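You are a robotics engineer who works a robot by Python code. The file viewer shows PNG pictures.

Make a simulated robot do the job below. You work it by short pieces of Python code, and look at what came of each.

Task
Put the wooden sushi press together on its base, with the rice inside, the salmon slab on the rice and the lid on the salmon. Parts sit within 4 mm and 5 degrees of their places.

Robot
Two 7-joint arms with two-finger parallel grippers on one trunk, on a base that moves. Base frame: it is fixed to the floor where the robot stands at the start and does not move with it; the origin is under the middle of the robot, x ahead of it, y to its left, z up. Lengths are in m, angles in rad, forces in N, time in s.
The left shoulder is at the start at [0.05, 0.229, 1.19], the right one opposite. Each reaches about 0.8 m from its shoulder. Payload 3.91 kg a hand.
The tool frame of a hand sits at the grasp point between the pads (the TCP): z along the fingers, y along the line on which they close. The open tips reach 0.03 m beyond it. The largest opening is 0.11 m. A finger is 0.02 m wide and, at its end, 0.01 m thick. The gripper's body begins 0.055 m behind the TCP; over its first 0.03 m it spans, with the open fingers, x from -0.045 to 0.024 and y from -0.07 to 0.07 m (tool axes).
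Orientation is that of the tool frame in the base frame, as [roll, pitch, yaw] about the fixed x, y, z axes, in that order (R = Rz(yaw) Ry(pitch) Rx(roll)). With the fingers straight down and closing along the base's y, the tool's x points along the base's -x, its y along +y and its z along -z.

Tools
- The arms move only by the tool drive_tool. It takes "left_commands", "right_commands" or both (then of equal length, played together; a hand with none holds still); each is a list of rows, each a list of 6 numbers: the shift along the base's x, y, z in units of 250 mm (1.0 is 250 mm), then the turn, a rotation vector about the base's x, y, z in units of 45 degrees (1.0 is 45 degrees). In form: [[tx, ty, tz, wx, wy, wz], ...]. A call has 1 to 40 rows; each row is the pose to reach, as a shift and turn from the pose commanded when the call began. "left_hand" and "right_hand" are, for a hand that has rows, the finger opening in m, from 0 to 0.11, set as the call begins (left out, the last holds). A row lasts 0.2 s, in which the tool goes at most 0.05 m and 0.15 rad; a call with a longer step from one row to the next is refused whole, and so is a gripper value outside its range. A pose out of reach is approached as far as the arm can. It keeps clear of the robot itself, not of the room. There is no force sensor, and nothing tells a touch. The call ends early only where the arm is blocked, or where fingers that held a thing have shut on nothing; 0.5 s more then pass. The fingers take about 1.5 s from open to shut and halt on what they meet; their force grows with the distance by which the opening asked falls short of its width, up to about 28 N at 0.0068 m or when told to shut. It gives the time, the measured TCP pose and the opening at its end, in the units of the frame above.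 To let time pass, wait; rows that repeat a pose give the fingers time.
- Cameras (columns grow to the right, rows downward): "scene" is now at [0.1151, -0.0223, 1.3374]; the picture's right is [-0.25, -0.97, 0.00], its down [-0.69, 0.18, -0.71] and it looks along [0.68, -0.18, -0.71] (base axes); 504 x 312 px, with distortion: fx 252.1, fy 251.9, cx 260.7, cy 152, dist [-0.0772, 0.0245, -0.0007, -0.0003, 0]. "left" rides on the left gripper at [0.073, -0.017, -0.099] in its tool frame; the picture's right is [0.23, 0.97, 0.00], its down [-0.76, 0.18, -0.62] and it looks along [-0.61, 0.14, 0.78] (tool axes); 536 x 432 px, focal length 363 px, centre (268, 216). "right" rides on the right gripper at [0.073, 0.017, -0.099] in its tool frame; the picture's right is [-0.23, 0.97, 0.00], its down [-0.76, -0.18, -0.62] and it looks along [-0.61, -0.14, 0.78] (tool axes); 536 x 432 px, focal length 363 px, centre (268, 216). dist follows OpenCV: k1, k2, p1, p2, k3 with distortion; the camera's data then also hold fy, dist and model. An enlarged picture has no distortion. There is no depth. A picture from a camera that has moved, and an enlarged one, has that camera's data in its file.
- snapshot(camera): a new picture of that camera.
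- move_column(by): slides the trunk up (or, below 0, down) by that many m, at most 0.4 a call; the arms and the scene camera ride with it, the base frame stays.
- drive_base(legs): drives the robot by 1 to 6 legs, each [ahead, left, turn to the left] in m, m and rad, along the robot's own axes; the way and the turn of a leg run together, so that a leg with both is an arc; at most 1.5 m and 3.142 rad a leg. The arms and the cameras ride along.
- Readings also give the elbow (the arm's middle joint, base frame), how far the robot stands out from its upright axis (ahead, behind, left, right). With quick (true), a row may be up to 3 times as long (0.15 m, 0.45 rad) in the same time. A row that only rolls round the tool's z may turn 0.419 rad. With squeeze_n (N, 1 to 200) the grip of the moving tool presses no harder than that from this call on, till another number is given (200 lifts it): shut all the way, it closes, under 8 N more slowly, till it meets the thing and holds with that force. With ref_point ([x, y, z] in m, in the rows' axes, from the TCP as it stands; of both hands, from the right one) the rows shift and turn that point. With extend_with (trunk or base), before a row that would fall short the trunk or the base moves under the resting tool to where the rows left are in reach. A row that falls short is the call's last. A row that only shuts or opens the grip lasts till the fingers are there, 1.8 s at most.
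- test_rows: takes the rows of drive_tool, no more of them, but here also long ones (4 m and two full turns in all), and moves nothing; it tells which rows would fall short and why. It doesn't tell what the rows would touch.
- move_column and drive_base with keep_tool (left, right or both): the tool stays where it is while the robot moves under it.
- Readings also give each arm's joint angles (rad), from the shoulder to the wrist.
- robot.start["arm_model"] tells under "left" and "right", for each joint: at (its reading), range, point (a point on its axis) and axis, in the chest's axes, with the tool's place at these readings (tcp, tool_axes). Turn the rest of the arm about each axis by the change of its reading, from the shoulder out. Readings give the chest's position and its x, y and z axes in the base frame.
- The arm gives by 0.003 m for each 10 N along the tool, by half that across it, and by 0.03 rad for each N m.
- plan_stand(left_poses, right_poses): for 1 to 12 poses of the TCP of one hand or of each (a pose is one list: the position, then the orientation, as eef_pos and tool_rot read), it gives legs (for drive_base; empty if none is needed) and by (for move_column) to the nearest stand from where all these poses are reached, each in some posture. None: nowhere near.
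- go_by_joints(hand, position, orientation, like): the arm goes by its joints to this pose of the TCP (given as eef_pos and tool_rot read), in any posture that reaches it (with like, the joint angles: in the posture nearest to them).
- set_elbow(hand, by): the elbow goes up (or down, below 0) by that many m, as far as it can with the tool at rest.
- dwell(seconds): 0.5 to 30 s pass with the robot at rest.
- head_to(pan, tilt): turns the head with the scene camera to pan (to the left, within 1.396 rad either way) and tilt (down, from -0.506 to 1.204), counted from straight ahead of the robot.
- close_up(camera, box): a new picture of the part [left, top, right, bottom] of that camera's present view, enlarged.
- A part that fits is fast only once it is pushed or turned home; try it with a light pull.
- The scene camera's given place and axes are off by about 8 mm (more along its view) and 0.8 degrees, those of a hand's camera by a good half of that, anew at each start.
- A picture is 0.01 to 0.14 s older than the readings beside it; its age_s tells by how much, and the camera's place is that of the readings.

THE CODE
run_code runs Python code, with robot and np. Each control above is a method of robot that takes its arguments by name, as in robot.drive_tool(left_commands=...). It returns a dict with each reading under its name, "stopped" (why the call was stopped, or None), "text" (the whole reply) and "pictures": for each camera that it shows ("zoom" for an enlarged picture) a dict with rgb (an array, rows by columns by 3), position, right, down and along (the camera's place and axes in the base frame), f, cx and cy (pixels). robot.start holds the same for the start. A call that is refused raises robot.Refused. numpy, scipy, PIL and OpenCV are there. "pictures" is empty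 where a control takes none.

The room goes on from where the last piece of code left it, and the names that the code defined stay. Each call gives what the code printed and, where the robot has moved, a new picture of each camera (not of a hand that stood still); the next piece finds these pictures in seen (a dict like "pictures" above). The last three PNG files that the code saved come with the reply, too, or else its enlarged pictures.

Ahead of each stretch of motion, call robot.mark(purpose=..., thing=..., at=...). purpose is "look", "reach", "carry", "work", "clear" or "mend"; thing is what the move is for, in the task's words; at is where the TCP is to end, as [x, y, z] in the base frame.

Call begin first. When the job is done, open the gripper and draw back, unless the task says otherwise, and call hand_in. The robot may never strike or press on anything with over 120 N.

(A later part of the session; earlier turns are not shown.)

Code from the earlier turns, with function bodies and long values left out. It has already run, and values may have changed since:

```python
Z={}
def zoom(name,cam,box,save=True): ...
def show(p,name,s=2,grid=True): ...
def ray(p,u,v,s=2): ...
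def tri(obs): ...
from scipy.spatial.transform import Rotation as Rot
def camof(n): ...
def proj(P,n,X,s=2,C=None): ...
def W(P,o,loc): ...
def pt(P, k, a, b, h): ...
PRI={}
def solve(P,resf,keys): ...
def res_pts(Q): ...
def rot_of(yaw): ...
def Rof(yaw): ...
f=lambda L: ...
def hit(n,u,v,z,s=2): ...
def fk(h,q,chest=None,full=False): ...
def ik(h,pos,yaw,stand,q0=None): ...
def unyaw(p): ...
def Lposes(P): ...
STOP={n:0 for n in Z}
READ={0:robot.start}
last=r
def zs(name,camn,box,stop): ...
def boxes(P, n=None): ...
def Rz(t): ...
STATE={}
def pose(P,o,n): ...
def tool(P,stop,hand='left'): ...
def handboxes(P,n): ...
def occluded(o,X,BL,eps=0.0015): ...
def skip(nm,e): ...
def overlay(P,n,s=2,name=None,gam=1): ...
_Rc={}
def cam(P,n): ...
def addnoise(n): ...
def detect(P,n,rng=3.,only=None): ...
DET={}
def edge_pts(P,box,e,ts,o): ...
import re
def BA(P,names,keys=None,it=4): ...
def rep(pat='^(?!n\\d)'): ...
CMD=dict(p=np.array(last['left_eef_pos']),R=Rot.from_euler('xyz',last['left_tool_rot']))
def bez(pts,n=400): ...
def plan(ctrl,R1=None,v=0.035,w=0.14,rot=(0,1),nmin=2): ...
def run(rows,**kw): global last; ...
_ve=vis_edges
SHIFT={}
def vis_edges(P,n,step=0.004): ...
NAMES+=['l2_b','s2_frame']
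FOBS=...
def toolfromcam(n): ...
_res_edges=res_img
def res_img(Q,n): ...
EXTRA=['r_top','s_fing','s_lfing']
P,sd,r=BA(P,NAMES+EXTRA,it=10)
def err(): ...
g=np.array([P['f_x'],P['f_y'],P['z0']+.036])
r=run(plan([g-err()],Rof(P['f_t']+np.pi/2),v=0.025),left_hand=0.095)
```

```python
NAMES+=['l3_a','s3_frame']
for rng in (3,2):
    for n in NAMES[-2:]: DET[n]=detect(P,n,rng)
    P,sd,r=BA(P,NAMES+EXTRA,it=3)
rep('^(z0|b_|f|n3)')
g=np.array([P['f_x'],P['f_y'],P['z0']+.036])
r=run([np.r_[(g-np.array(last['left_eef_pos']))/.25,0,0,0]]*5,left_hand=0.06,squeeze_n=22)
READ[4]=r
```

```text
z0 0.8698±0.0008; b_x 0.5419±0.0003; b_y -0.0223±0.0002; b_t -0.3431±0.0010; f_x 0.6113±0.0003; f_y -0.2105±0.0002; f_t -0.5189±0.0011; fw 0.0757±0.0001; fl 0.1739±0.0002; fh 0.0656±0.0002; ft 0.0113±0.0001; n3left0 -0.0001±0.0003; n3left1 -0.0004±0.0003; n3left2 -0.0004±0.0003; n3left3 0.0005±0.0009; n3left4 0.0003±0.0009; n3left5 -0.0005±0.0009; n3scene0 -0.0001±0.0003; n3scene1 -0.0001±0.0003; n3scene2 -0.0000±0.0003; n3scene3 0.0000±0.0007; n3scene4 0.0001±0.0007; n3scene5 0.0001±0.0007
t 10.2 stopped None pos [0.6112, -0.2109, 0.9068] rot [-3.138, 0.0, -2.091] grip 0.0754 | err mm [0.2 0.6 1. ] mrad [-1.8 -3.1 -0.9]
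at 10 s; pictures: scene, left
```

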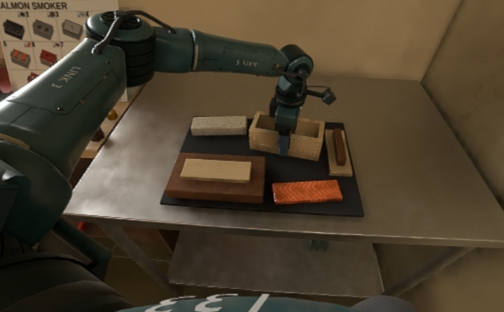

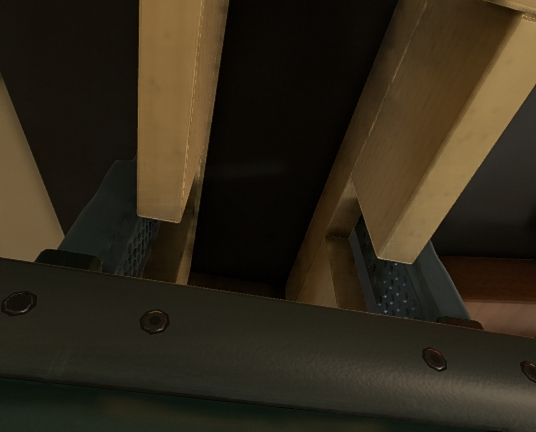

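```python
p0=CMD['p'].copy();tgt=np.array([P['b_x'],P['b_y'],0.9068+.050])
up=np.array([0,0,1.])
rows=plan([p0+.08*up,p0+.11*up,tgt+.05*up,tgt+.03*up,tgt-[0,.0006,0]],Rof(P['b_t']+np.pi/2+.001),v=0.028,rot=(.25,.85))
print(np.round(rows[:,:3]*250))
robot.mark(purpose='carry',thing='wooden frame of the sushi press',at=(tgt-.02*up).tolist())
r=run(rows);READ[5]=r
zs('l5_a','left',[0,0,536,432],5);zs('s5_base','scene',[150,120,285,213],5)
for n in ('l5_a','s5_base'): addnoise(n)
def addpose(tag,R,t,sig=(.004,.03)):
    rv=Rot.from_matrix(R).as_euler('xyz')
    for i,v in enumerate(list(t)+list(rv)): P[f'{tag}_{i}']=v;PRI[f'{tag}_{i}']=(v,sig[i//3])
    return lambda Q,n:(Rot.from_euler('xyz',[Q[f'{tag}_{i}'] for i in (3,4,5)]).as_matrix(),np.array([Q[f'{tag}_{i}'] for i in range(3)]))
def carried(o,s0,s1,n0=None):
    R0,t0=tool(P,s0);R1,t1=tool(P,s1);Ro,to=pose(P,o,n0);return R1@R0.T@Ro,R1@R0.T@(to-t0)+t1
STATE[(5,'f')]=addpose('F5',*carried('f',4,5))
overlay(P,'l5_a',gam=.7);overlay(P,'s5_base')
```

```text
[[ -0.   0.   6.]
 [ -0.   0.  21.]
 [ -1.   3.  43.]
 [ -6.  16.  67.]
 [-14.  38.  82.]
 [-23.  63.  89.]
 [-33.  89.  92.]
 [-42. 115.  92.]
 [-52. 141.  90.]
 [-61. 166.  83.]
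 [-67. 184.  71.]
 [-69. 189.  57.]
 [-69. 189.  51.]]
t 13.1 stopped None pos [0.5415, -0.023, 0.9572] rot [3.141, 0.001, -1.909] grip 0.0754 | err mm [-0.4 -0.1  0.4] mrad [1.1 0.2 3.9]
at 13 s; pictures: scene, left, ov_l5_a.png, ov_s5_base.png
```

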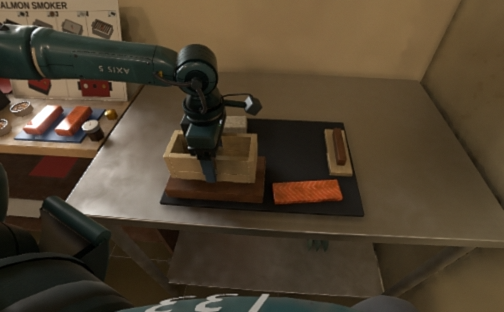

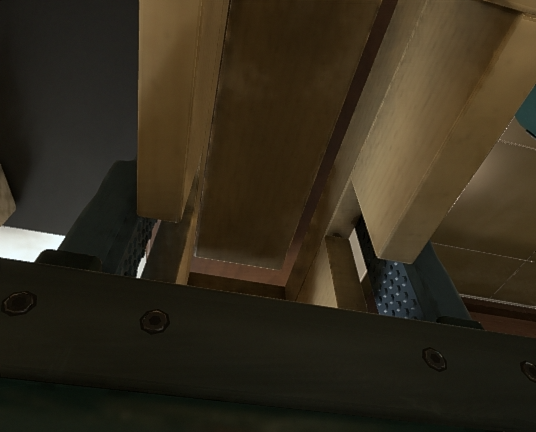

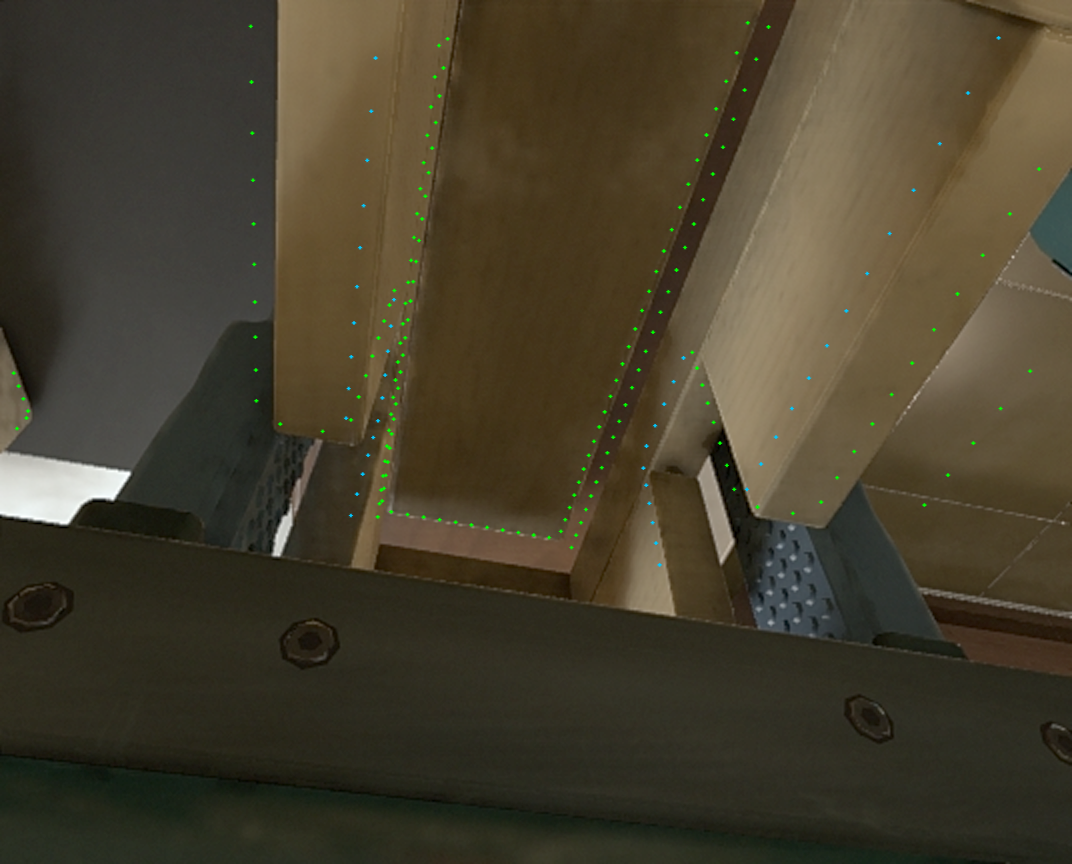

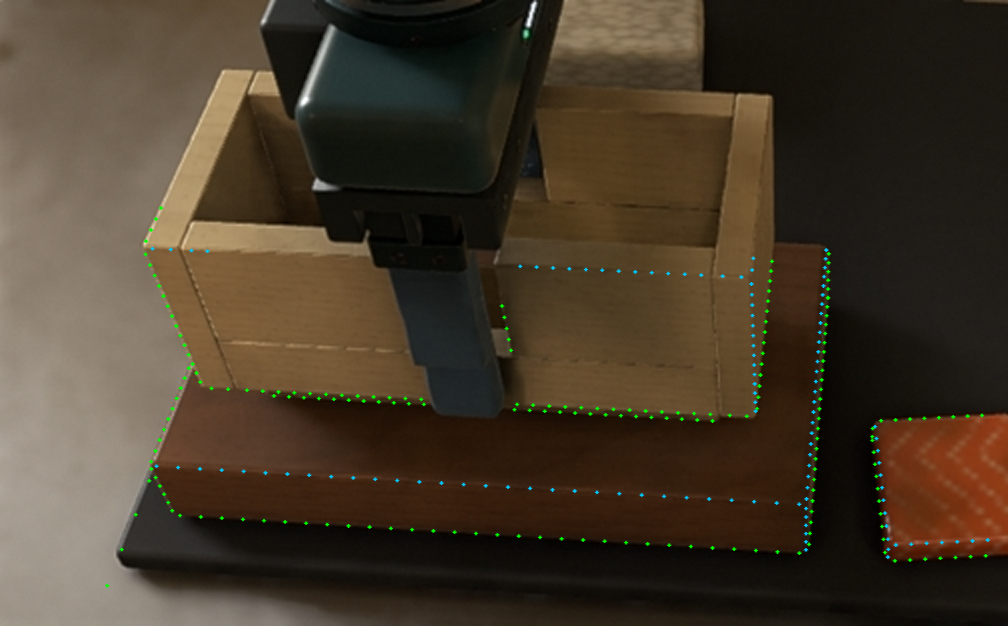

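```python
for n in ('l_base','l1_a','l2_a','l3_a','l5_a'):
    R,t=tool(P,STOP[n]);p=Z[n];print(n,(p['position']-t)@R,p['right']@R,p['along']@R,p['age_s'])
s=robot.snapshot(camera='left');print(s['text'][:600]);print(s.keys());p=s['pictures']['left'];print(p['position'],Z['l5_a']['position'],READ[5]['pictures']['left']['position'] if READ[5]['pictures'] else None)
```

```text
l_base [ 0.0735 -0.0171 -0.0988] [0.2297 0.9733 0.0001] [-0.608   0.1435  0.7808] 0.081
l1_a [ 0.075  -0.0161 -0.0995] [0.2274 0.9737 0.0016] [-0.6058  0.1402  0.7832] 0.101
l2_a [ 0.0737 -0.0189 -0.0998] [ 0.2291  0.9734 -0.0004] [-0.6069  0.1431  0.7819] 0.081
l3_a [ 0.0724 -0.0165 -0.0994] [0.2273 0.9737 0.0016] [-0.608   0.1406  0.7814] 0.083
l5_a [ 0.0722 -0.0155 -0.0996] [0.2231 0.9748 0.0006] [-0.6099  0.1392  0.7802] 0.103
taken
dict_keys(['stopped', 'text', 'taken', 'pictures'])
[ 0.5322 -0.0964  1.0567] [ 0.5322 -0.0964  1.0567] None
at 13 s; pictures: none, as the robot has not moved
```

```python
LN=('l_base','l1_a','l2_a','l3_a','l5_a')
RAW={}
def rawpose(n):
    if n not in RAW:
        p=Z[n];R=np.stack([p['right'],p['down'],p['along']],1);U,_,Vt=np.linalg.svd(R);RAW[n]=(U@Vt,p['position'].copy())
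    return RAW[n]
MR=Rot.from_matrix([tool(P,STOP[n])[0].T@rawpose(n)[0] for n in LN]).mean().as_matrix();MT=np.array([.0732,-.0169,-.0993])
def fuse(n):
    addnoise(n)
    c=camof(n)
    if c=='left':
        Rc,tc=rawpose(n);R,t=tool(P,STOP[n])
        _Rc[n]=Rot.from_matrix([Rc,R@MR]).mean().as_matrix();Z[n]['position']=(tc+t+R@MT)/2
    if c!='scene' or STOP[n]==0:
        for i in range(6): PRI[f'n{STOP[n]}{c}{i}']=(0,(.0006 if i<3 else .0015)*(1 if c=='left' else 1.6))
    else:
        for i in range(6): PRI[f'n{STOP[n]}{c}{i}']=(0,(.0003 if i<3 else .0004))
for n in ('s1_base','s2_frame','s3_frame','s5_base'): print(Z[n]['position'],Z[n]['along'],Z[n]['right'])
def handboxes(P,n):
    B=[]
    for hand in ('left','right'):
        R,t=tool(P,STOP[n],hand);g=READ[STOP[n]][hand+'_grip_width']
        for a in (-1,1):
            B.append((R,t+R@[0,a*(g/2+.005),-.012],np.array([.0115,.0068,.0435]),None))
            B.append((R,t+R@[0,a*(g/2+.008),-.025],np.array([.0115,.0095,.032]),None))
        B.append((R,t+R@[0,0,-.07],np.array([.0255,.072,.0165]),None))
        if camof(n)!=hand:
            B.append((R,t+R@[-.008,0,-.13],np.array([.04,.06,.06]),None))
            B.append((R,t+R@[.08,0,-.12],np.array([.025,.045,.03]),None))
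    return B
zs('l5_b','left',[150,130,380,315],5);zs('s5_l','scene',[155,125,225,205],5);zs('s5_r','scene',[215,125,285,205],5)
N5=['l5_a','l5_b','s5_base','s5_l','s5_r']
for n in NAMES+N5: fuse(n)
P,sd,r=BA(P,NAMES+EXTRA,it=4);rep('^(z0|b_|f_|left)')
STATE[(5,'f')]=addpose('F5',*carried('f',4,5))
overlay(P,'l5_a',gam=.7);overlay(P,'l5_b',gam=.6)
```

```text
[ 0.178  -0.0175  1.3343] [ 0.656  -0.1822 -0.7325] [-0.2676 -0.9635  0.    ]
[ 0.178  -0.0175  1.3345] [ 0.656  -0.1821 -0.7325] [-0.2675 -0.9636  0.    ]
[ 0.1779 -0.0175  1.3345] [ 0.656  -0.1821 -0.7325] [-0.2675 -0.9636  0.    ]
[ 0.1782 -0.0175  1.3336] [ 0.6558 -0.1821 -0.7326] [-0.2675 -0.9636  0.0001]
z0 0.8697±0.0008; b_x 0.5420±0.0004; b_y -0.0226±0.0003; b_t -0.3433±0.0012; f_x 0.6115±0.0004; f_y -0.2110±0.0003; f_t -0.5190±0.0012; left0 -0.0005±0.0002; left1 -0.0023±0.0005; left2 -0.0031±0.0007; left3 0.0035±0.0011; left4 0.0022±0.0011; left5 -0.0007±0.0011
at 13 s; pictures: ov_l5_a.png, ov_l5_b.png
```

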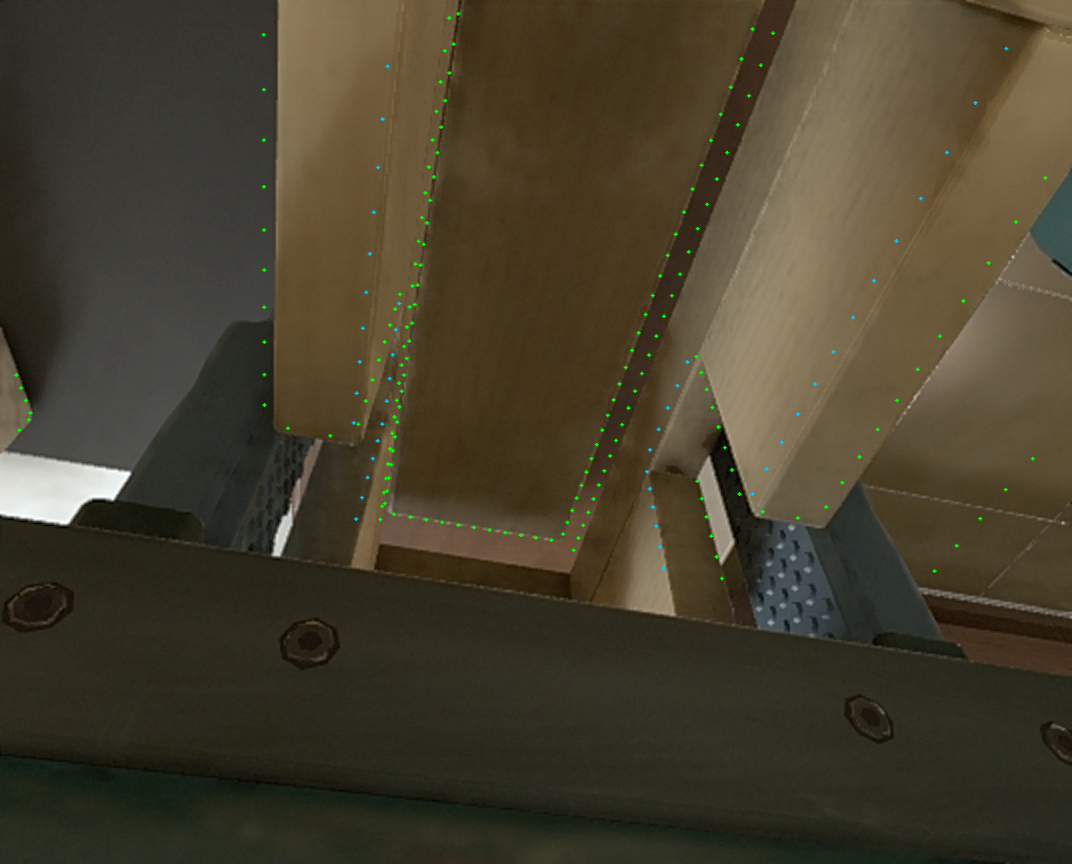

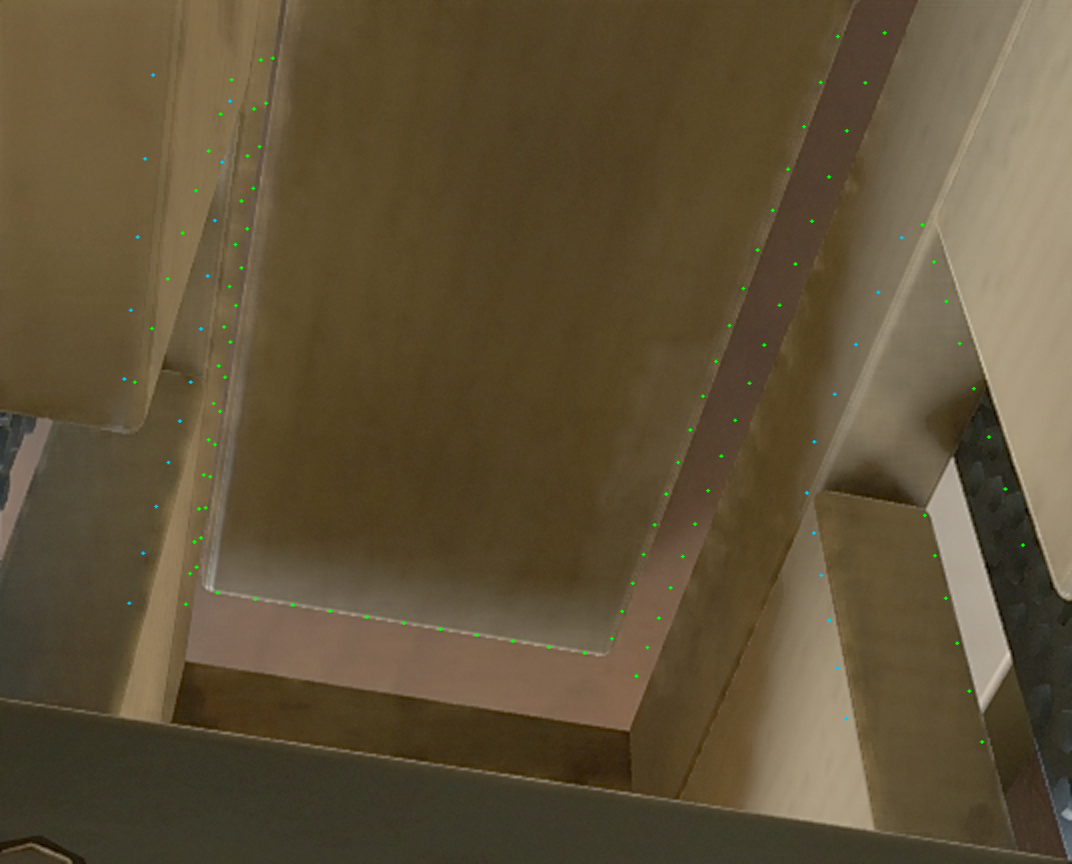

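```python
_hb=handboxes
def handboxes(P,n):
    B=_hb(P,n)
    if camof(n)=='left':
        R,t=tool(P,STOP[n]);o,Rc,*_=cam(P,n)
        # body hides all below its lower front edge, fixed in the picture
        a=Rc@np.array([(0-268)/362.7,(255-216)/362.7,1]);b=Rc@np.array([(536-268)/362.7,(334-216)/362.7,1])
        z=np.cross(a,b);z/=np.linalg.norm(z);z*=np.sign(z@Rc[:,1]);x=(a+b)/np.linalg.norm(a+b);Rb=np.stack([x,np.cross(z,x),z],1)
        B[4]=(Rb,o+.04*x+.1*z,np.array([.002,.2,.1]),None)
    return B
def rel(o,n,ref='b'):
    Rb,tb=pose(P,ref,n);Ro,to=pose(P,o,n)
    return np.round((to-tb)@Rb*1000,2),np.round(Rot.from_matrix(Rb.T@Ro).as_euler('xyz')*1000,1)
P['F5_0']-=.001;P['F5_1']+=.0003
k5=[k for k in P if re.match('F5|n5',k)]
for rng in (4,3,2):
    for n in N5: DET[n]=detect(P,n,rng,only=('f','pl','base','rice','sal'))
    P,sd,r=BA(P,N5,k5,it=6);print(len(r),np.median(np.abs(r)),rel('f','l5_a'))
NAMES+=N5
P,sd,r=BA(P,NAMES+EXTRA,it=4);rep('^(z0|b|f|p|left|n5|F5)');print(rel('f','l5_a'))
overlay(P,'l5_a',gam=.7);overlay(P,'l5_b',gam=.6);overlay(P,'s5_base')
```

```text
180 0.37962676784069105 (array([-1.03, -0.06, 50.95]), array([5.7, 7.1, 2.9]))
184 0.38987909631373546 (array([-0.99, -0.07, 51.11]), array([5.2, 5.8, 2.6]))
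174 0.34562562723897516 (array([-0.94, -0.06, 51.15]), array([5.2, 5.1, 2.4]))
z0 0.8697±0.0008; b_x 0.5419±0.0003; b_y -0.0226±0.0002; b_t -0.3431±0.0011; bw 0.1101±0.0002; bl 0.2099±0.0002; bh 0.0300±0.0002; pw 0.0519±0.0002; pl 0.1499±0.0002; ph 0.0122±0.0002; f_x 0.6113±0.0004; f_y -0.2109±0.0003; f_t -0.5189±0.0012; fw 0.0757±0.0001; fl 0.1740±0.0002; fh 0.0658±0.0001; ft 0.0113±0.0001; left0 -0.0005±0.0002; left1 -0.0022±0.0005; left2 -0.0030±0.0007; left3 0.0040±0.0010; left4 0.0022±0.0010; left5 -0.0007±0.0010; n5left0 -0.0004±0.0003; n5left1 0.0000±0.0003; n5left2 0.0001±0.0003; n5left3 0.0007±0.0012; n5left4 -0.0003±0.0011; n5left5 0.0004±0.0011; n5scene0 -0.0001±0.0002; n5scene1 -0.0001±0.0002; n5scene2 -0.0003±0.0002; n5scene3 0.0000±0.0003; n5scene4 -0.0002±0.0003; n5scene5 0.0001±0.0004; F5_0 0.5410±0.0003; F5_1 -0.0223±0.0002; F5_2 0.9208±0.0008; F5_3 0.0049±0.0013; F5_4 0.0054±0.0017; F5_5 -0.3409±0.0015
(array([-0.95, -0.02, 51.17]), array([4.9, 5.4, 2.2]))
at 13 s; pictures: ov_l5_a.png, ov_l5_b.png, ov_s5_base.png
```

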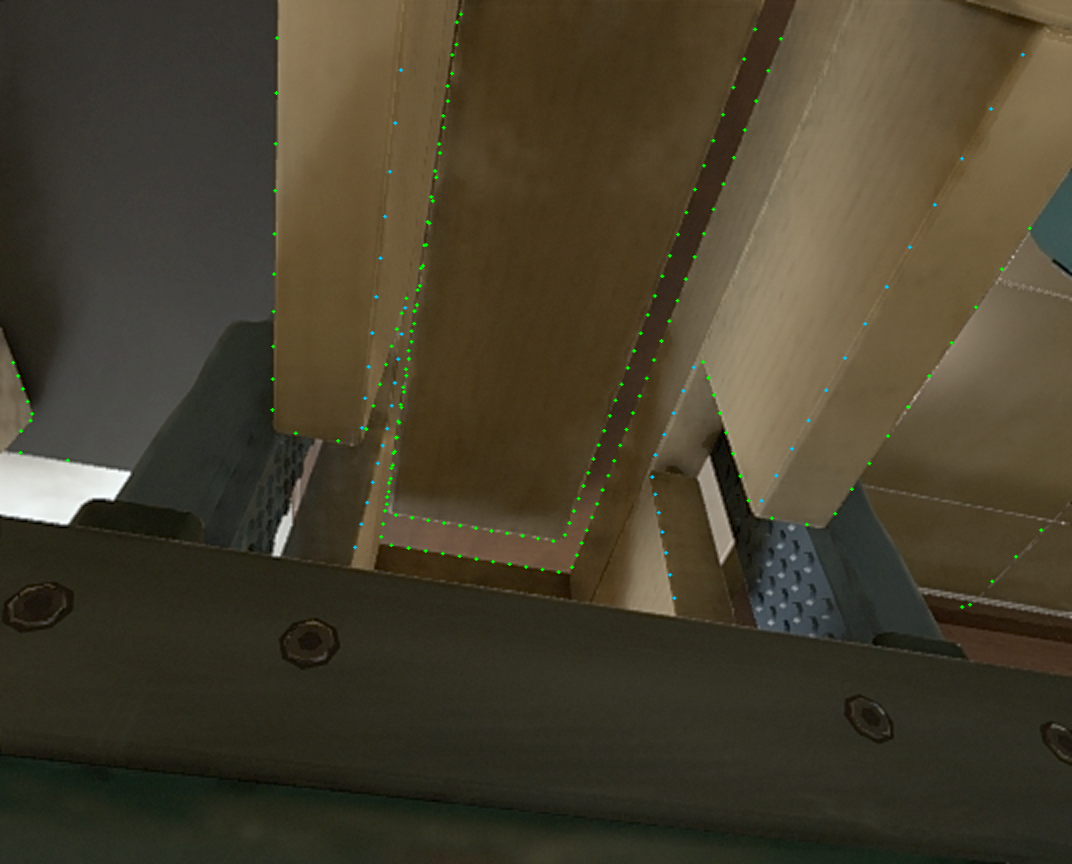

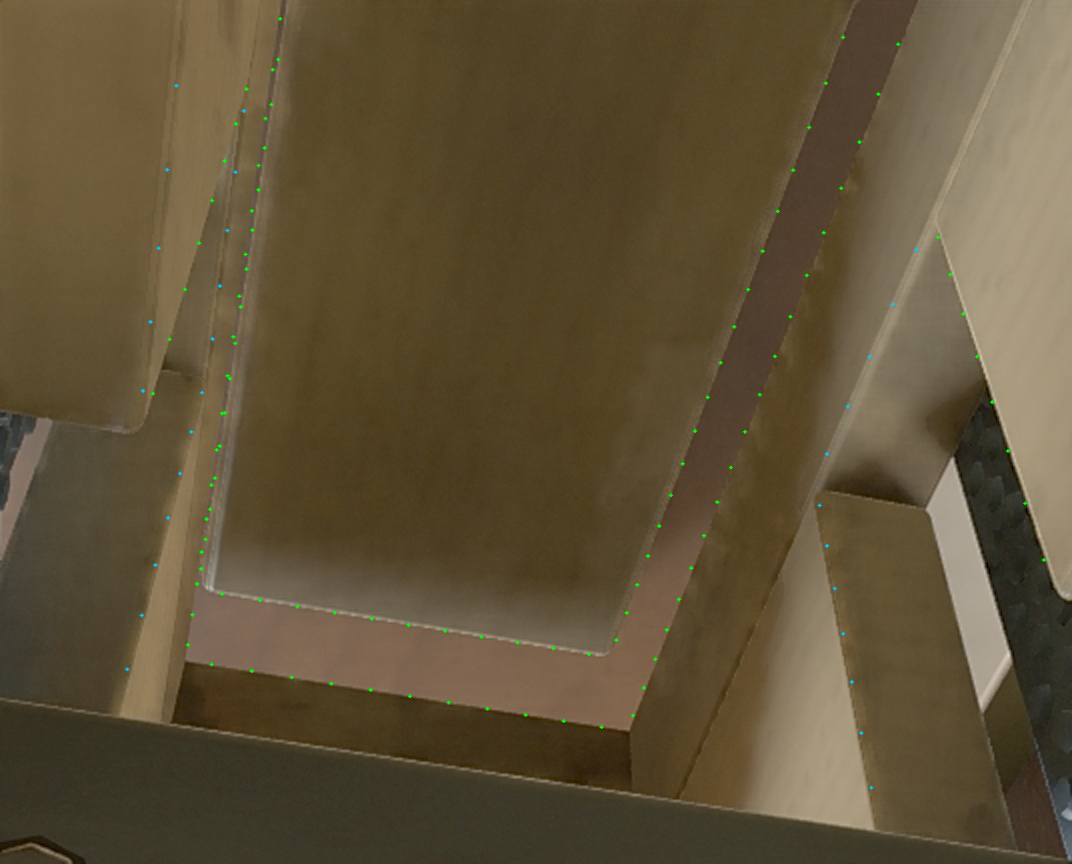

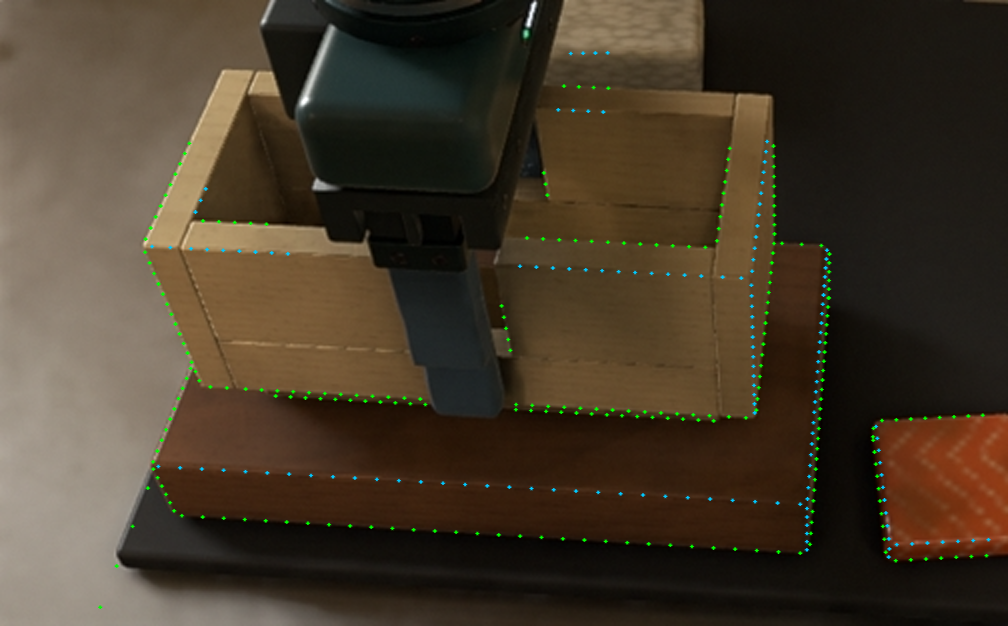

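```python
Rb=Rz(P['b_t'])
def lrows(L,rot=(0,0,0)): # rows in mm / mrad along the press's axes
    return [np.r_[Rb@np.array(d)/250,Rb@np.array(rot)/1000/(np.pi/4)] for d in L]
r=run(lrows([(.8,0,-2),(1,0,-5),(1,0,-8),(1,0,-11),(1,0,-14.5),(1,0,-18),(1,0,-20.5),(1,0,-22)],(-2,-1,-2)));READ[6]=r
zs('l6_a','left',[0,0,536,432],6);zs('s6_base','scene',[150,120,285,213],6)
N6=['l6_a','s6_base']
for n in N6: fuse(n)
STATE[(6,'f')]=addpose('F6',Rz(P['b_t']),[P['b_x'],P['b_y'],P['z0']+.03])
overlay(P,'l6_a',gam=.7);overlay(P,'s6_base')
```

```text
t 15.0 stopped None pos [0.5447, -0.0232, 0.936] rot [-3.137, -0.003, -1.912] grip 0.0754 | err mm [1.8 0.  1.2] mrad [-2.1 -3.   2.9]
at 15 s; pictures: scene, left, ov_l6_a.png, ov_s6_base.png
```

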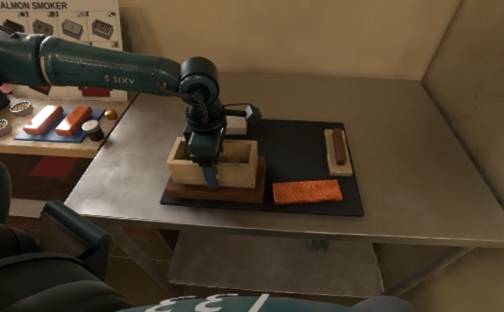

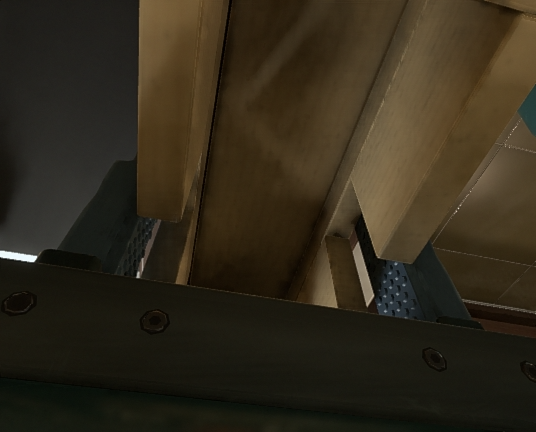

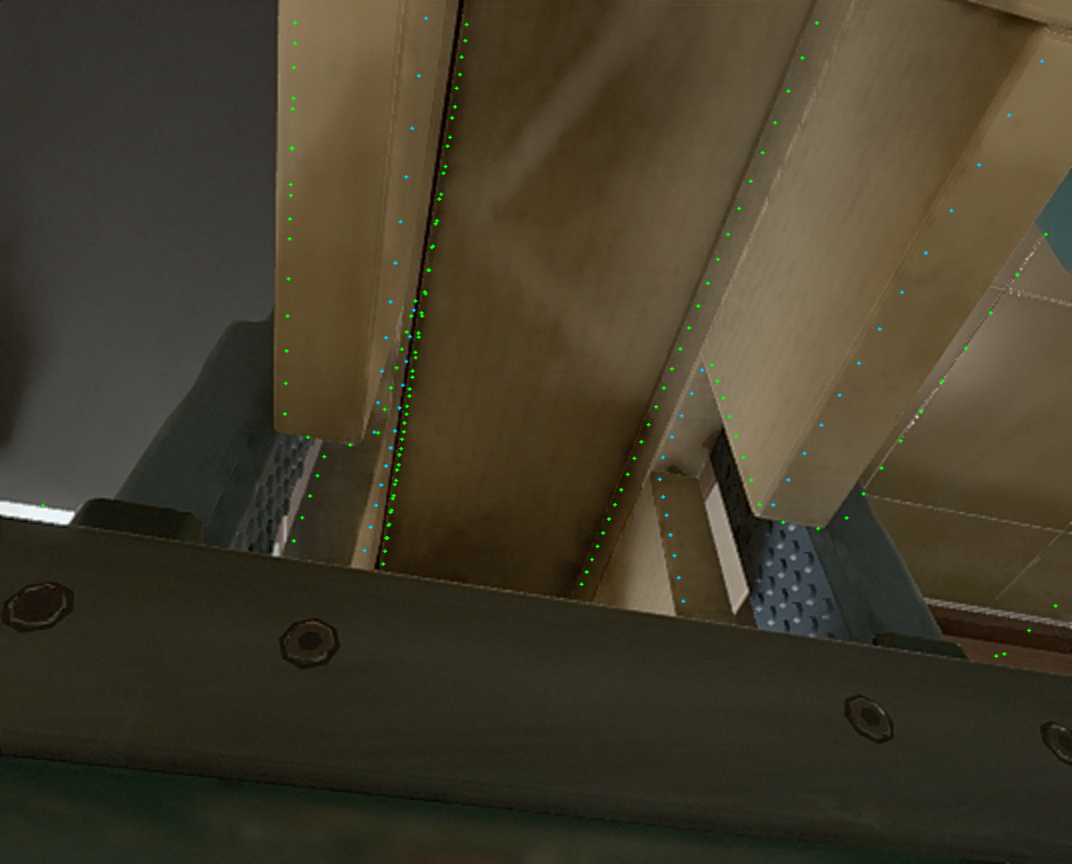

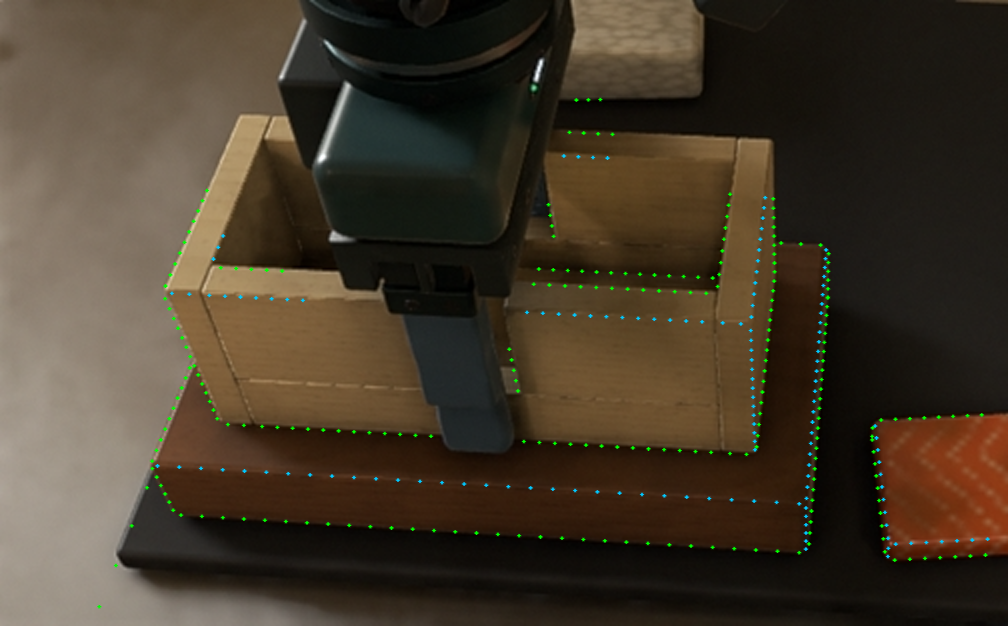

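```python
P['F6_0']+=.0007;P['F6_1']-=.0002
k6=[k for k in P if re.match('F6|n6',k)]
for rng in (5,3,2):
    for n in N6: DET[n]=detect(P,n,rng if n[0]=='l' else 2.5,only=('f','base','rice','sal'))
    P,sd,r=BA(P,N6,k6,it=6);print(len(r),np.median(np.abs(r)),rel('f','l6_a'))
d,a=rel('f','l6_a')
assert abs(d[2]-30)<1.5
robot.mark(purpose='clear',thing='wooden frame of the sushi press',at=(CMD['p']+.08*up).tolist())
r=run([[0]*6],left_hand=0.092)
p0=CMD['p'].copy();tgt=np.array([P['r_x'],P['r_y'],P['z0']+.075])
rows=plan([p0+.06*up,p0+.11*up,p0+.14*up,p0+.14*up,tgt+.11*up,tgt+.06*up,tgt],Rof(P['r_t']+np.pi/2),v=0.032,rot=(.35,.9))
print(np.round(rows[:,:3]*250))
```

```text
72 0.2789061878402008 (array([ 0.98,  0.08, 30.31]), array([ 1.5, -2.8,  1.2]))
74 0.2889768213849194 (array([ 1.01,  0.08, 30.33]), array([ 0.7, -2.9,  0.7]))
72 0.3069427063338763 (array([ 1.06,  0.11, 30.29]), array([ 1.6, -3.2,  1.3]))
t 15.8 stopped None pos [0.5428, -0.0231, 0.9345] rot [-3.137, -0.003, -1.912] grip 0.092 | err mm [-0.1  0.1 -0.3] mrad [-2.1 -3.   2.9]
[[  0.  -0.   7.]
 [  0.  -0.  22.]
 [  0.  -0.  46.]
 [  1.  -0.  77.]
 [  9.  -2. 107.]
 [ 35.  -6. 121.]
 [ 66. -12. 119.]
 [ 95. -17. 111.]
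 [123. -22.  98.]
 [148. -27.  80.]
 [166. -30.  55.]
 [172. -31.  32.]
 [173. -31.  16.]
 [173. -31.  10.]]
at 16 s; pictures: scene, left
```

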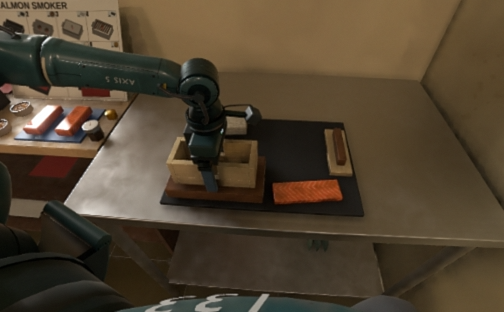

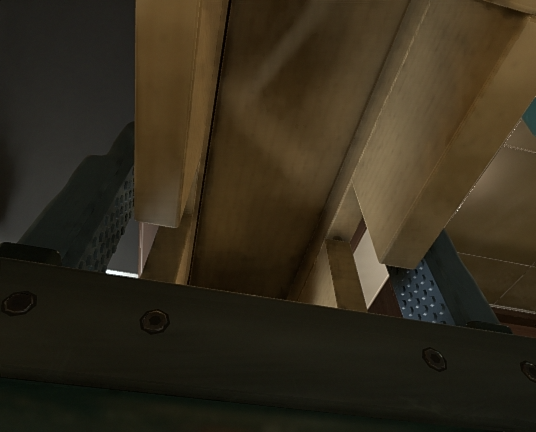

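```python
robot.mark(purpose='reach',thing='rice',at=[float(P['r_x']),float(P['r_y']),float(P['z0']+.0445)])
r=run(rows);READ[7]=r
zs('l7_a','left',[0,0,536,432],7);zs('s7_base','scene',[150,120,285,213],7);zs('s7_rice','scene',[175,95,270,154],7)
N7=['l7_a','s7_base','s7_rice']
for n in N7: fuse(n)
FR=addpose('F7',Rz(P['b_t']),[P['b_x']+.0008,P['b_y']-.0002,P['z0']+.03],sig=(.002,.01))
STATE[(7,'f')]=FR
overlay(P,'l7_a',gam=.7);overlay(P,'s7_base');overlay(P,'s7_rice')
```

```text
t 19.0 stopped None pos [0.7165, -0.0527, 0.946] rot [-3.139, -0.003, -1.818] grip 0.092 | err mm [1.  1.5 1.3] mrad [-3.5 -1.8 -1.2]
at 19 s; pictures: scene, left, ov_l7_a.png, ov_s7_base.png, ov_s7_rice.png
```

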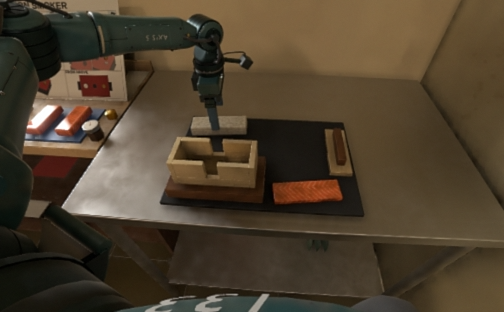

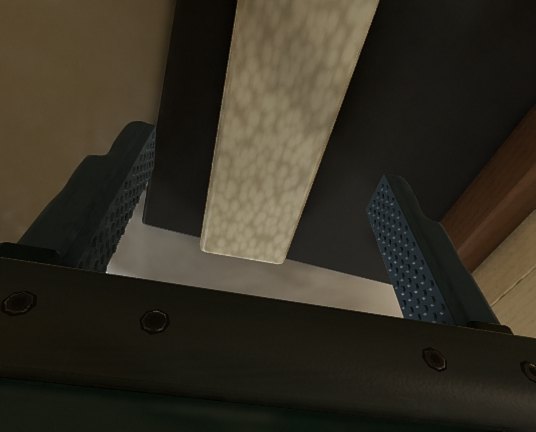

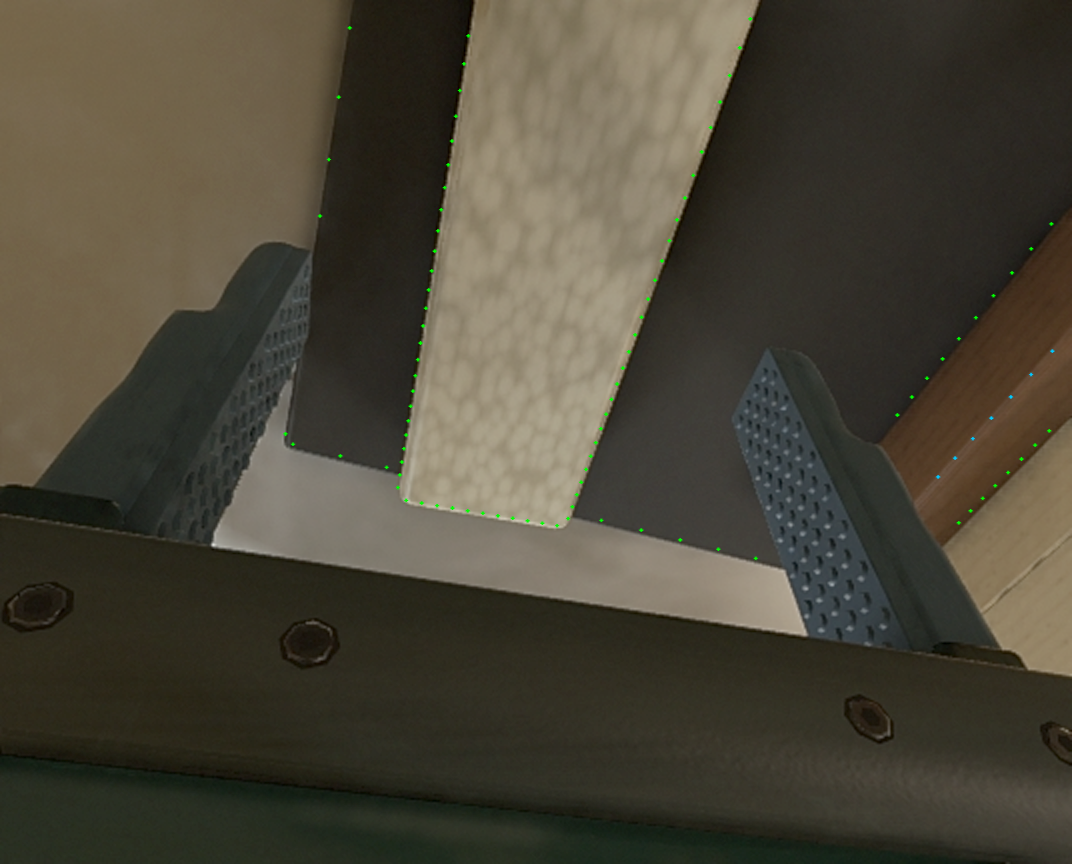

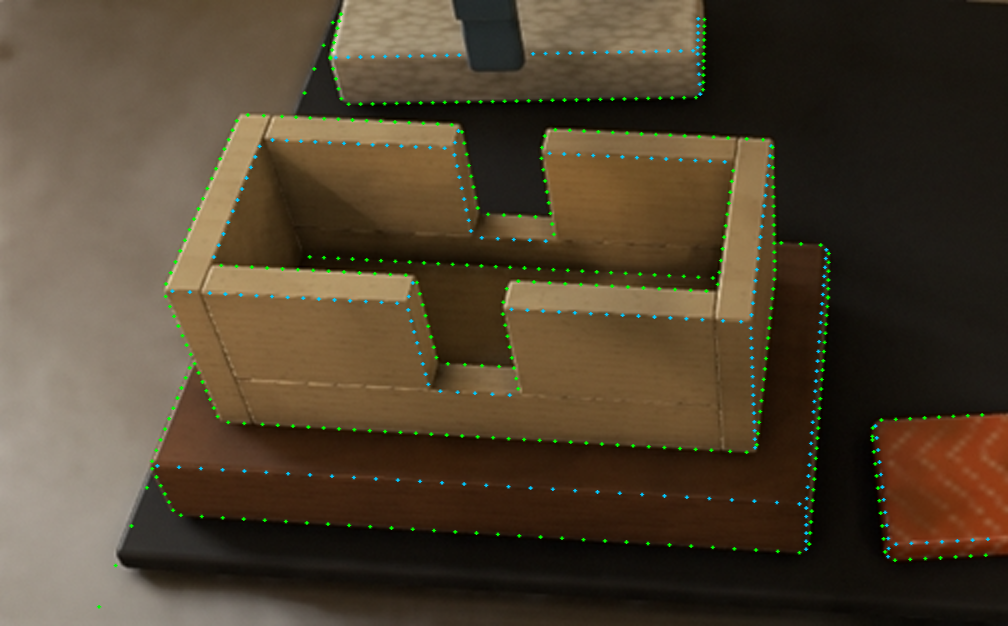

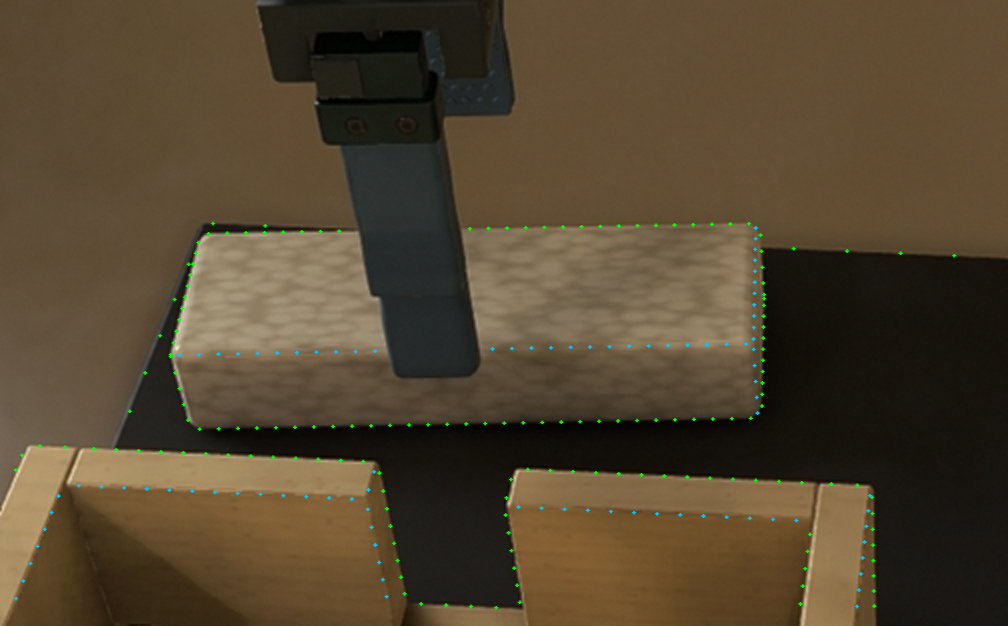

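```python
k7=[k for k in P if re.match('F7|n7',k)]
for rng in (3,2):
    for n in N7: DET[n]=detect(P,n,rng)
    P,sd,r=BA(P,N7,k7,it=4)
NAMES+=N7
P,sd,r=BA(P,NAMES+EXTRA,it=3);rep('^(z0|b_|r|sh|f[wlht]|n7)');print(rel('f','l7_a'))
def vtool(n):
    # tool pose as the hand picture n shows it
    Q={k:P[k] for k in P if k.startswith('left')};o,R,*_=cam(P,n);o0,R0,*_=cam(Q,n)
    dR=R@R0.T;Rt=_Rc[n]@MR.T;t=Z[n]['position']-Rt@MT
    return dR@Rt,dR@(t-o0)+o
Rt,t=vtool('l7_a');print(t,(t-CMD['p'])*1000,(Rot.from_matrix(Rt)*CMD['R'].inv()).as_rotvec()*1000)
g=np.array([P['r_x'],P['r_y'],P['z0']+.0442])
r=run(plan([g-(t-CMD['p'])],Rof(P['r_t']+np.pi/2+.001),v=0.014),left_hand=0.066);READ[8]=r
zs('l8_a','left',[0,0,536,432],8);zs('s8_rice','scene',[175,95,270,154],8);N8=['l8_a','s8_rice'];STATE[(8,'f')]=FR
for n in N8: fuse(n)
for rng in (4,2):
    for n in N8: DET[n]=detect(P,n,rng)
    P,sd,r=BA(P,N8,[k for k in P if k.startswith('n8')],it=4)
Rt,t=vtool('l8_a');print('tool in rice axes',(t-[P['r_x'],P['r_y'],P['z0']])@Rz(P['r_t'])*1000,(Rot.from_matrix(Rt)*Rof(P['r_t']+np.pi/2).inv()).as_rotvec()*1000)
overlay(P,'l8_a',gam=.7);overlay(P,'s8_rice')
```

```text
z0 0.8698±0.0007; b_x 0.5419±0.0003; b_y -0.0226±0.0002; b_t -0.3429±0.0011; fw 0.0757±0.0001; fl 0.1739±0.0002; fh 0.0658±0.0001; ft 0.0113±0.0001; sh 0.0238±0.0002; r_x 0.7154±0.0004; r_y -0.0542±0.0003; r_t -0.2457±0.0014; rw 0.0502±0.0002; rl 0.1482±0.0002; rh 0.0279±0.0002; right0 0.0005±0.0004; right1 -0.0010±0.0006; right2 -0.0012±0.0007; right3 -0.0019±0.0025; right4 -0.0006±0.0024; right5 -0.0004±0.0019; rb 0.0031±0.0003; rp 0.0018±0.0003; rf 0.0008±0.0001; rr 0.0040±0.0003; rs 0.0025±0.0004; rlid 0.0016±0.0004; rhan 0.0022±0.0005; rm 0.0027±0.0004; n7left0 -0.0000±0.0004; n7left1 -0.0007±0.0004; n7left2 0.0006±0.0004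; n7left3 0.0012±0.0013; n7left4 -0.0002±0.0012; n7left5 -0.0001±0.0012; n7scene0 -0.0000±0.0002; n7scene1 -0.0000±0.0002; n7scene2 0.0001±0.0002; n7scene3 -0.0000±0.0003; n7scene4 0.0001±0.0003; n7scene5 0.0000±0.0004
(array([ 0.69, -0.24, 30.34]), array([-1.4,  2.1, -0.2]))
[ 0.7164 -0.0528  0.9451] [0.875  1.4777 0.47  ] [-5.5522 -2.3468 -1.6513]
t 20.0 stopped None pos [0.7151, -0.0548, 0.9133] rot [-3.138, -0.005, -1.815] grip 0.0659 | err mm [ 0.5  0.9 -0.2] mrad [-5.7 -2.3  0.5]
tool in rice axes [-0.5181 -0.202  43.3676] [-5.5654 -1.8456  0.9198]
at 20 s; pictures: scene, left, ov_l8_a.png, ov_s8_rice.png
```

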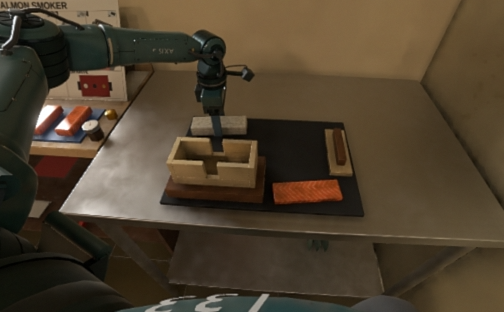

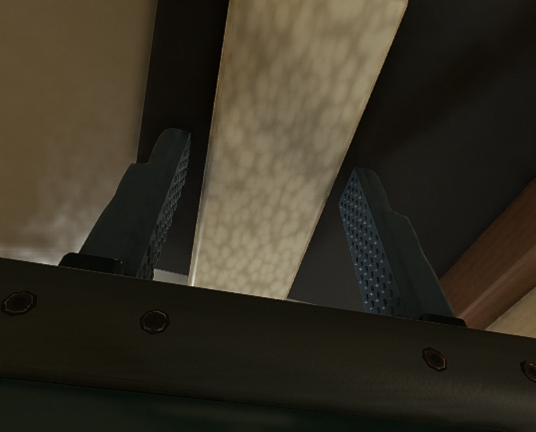

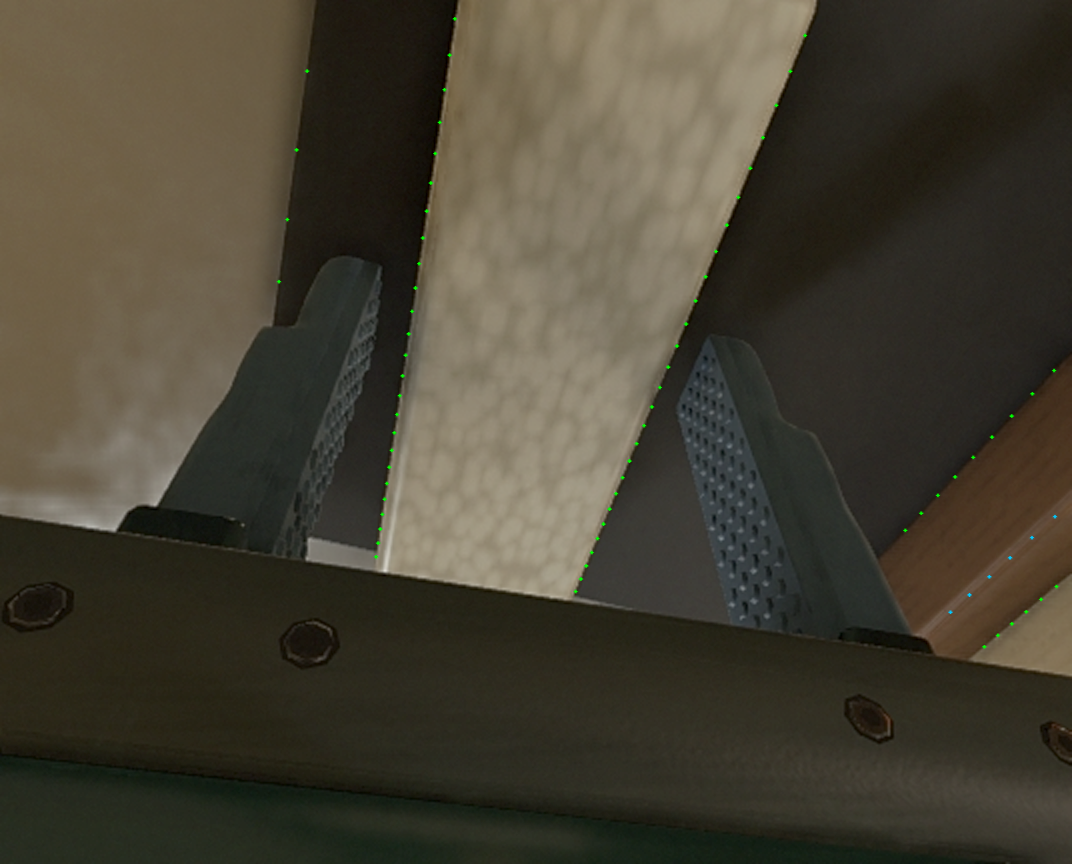

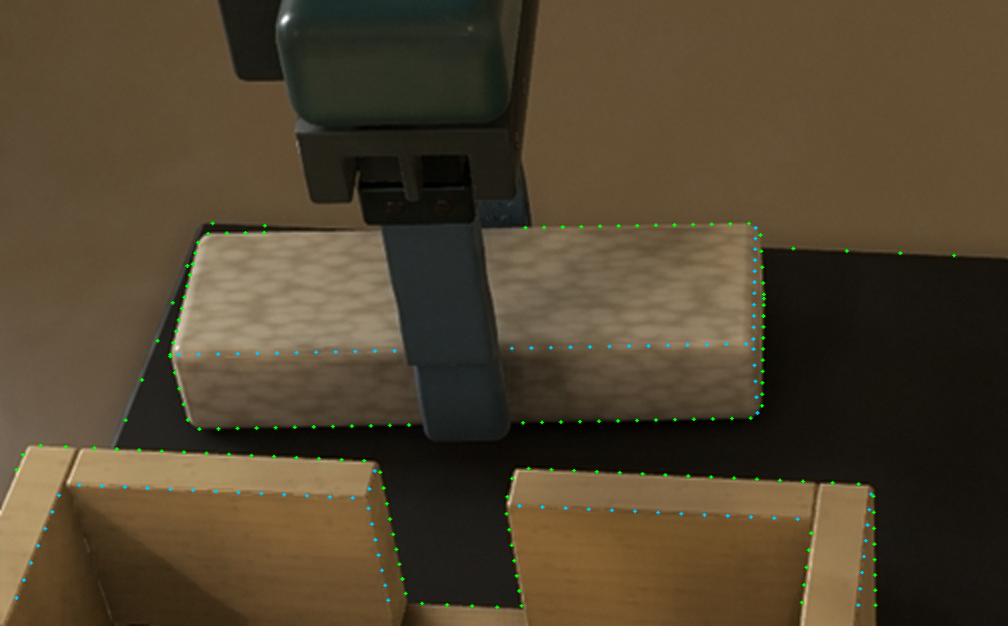

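```python
r=run(lrows([(.4,.1,1.0)]*5,(2,1,0)),left_hand=0.035,squeeze_n=10);READ[9]=r
Rf,tf=FR(P,None)
p0=CMD['p'].copy();tgt=np.array([tf[0],tf[1],P['z0']+.096+.008+.0445])
rows=plan([p0+.08*up,p0+.15*up,p0+.16*up,tgt+.04*up,tgt+.03*up,tgt-[0,.0004,0]],Rof(P['b_t']+np.pi/2-.002),v=0.028,rot=(.15,.85))
print(np.round(rows[:,:3]*250))
```

```text
t 21.5 stopped None pos [0.715, -0.0539, 0.9162] rot [-3.138, -0.005, -1.815] grip 0.0492 | err mm [0.  1.8 1.7] mrad [-7.9 -2.5  0.5]
[[  -0.    0.    6.]
 [  -0.    0.   20.]
 [  -0.    0.   41.]
 [  -1.    0.   69.]
 [  -6.    1.   97.]
 [ -18.    3.  121.]
 [ -41.    8.  136.]
 [ -68.   13.  142.]
 [ -96.   18.  142.]
 [-123.   23.  140.]
 [-149.   28.  133.]
 [-167.   31.  123.]
 [-172.   32.  110.]
 [-173.   32.  104.]]
at 21 s; pictures: scene, left
```

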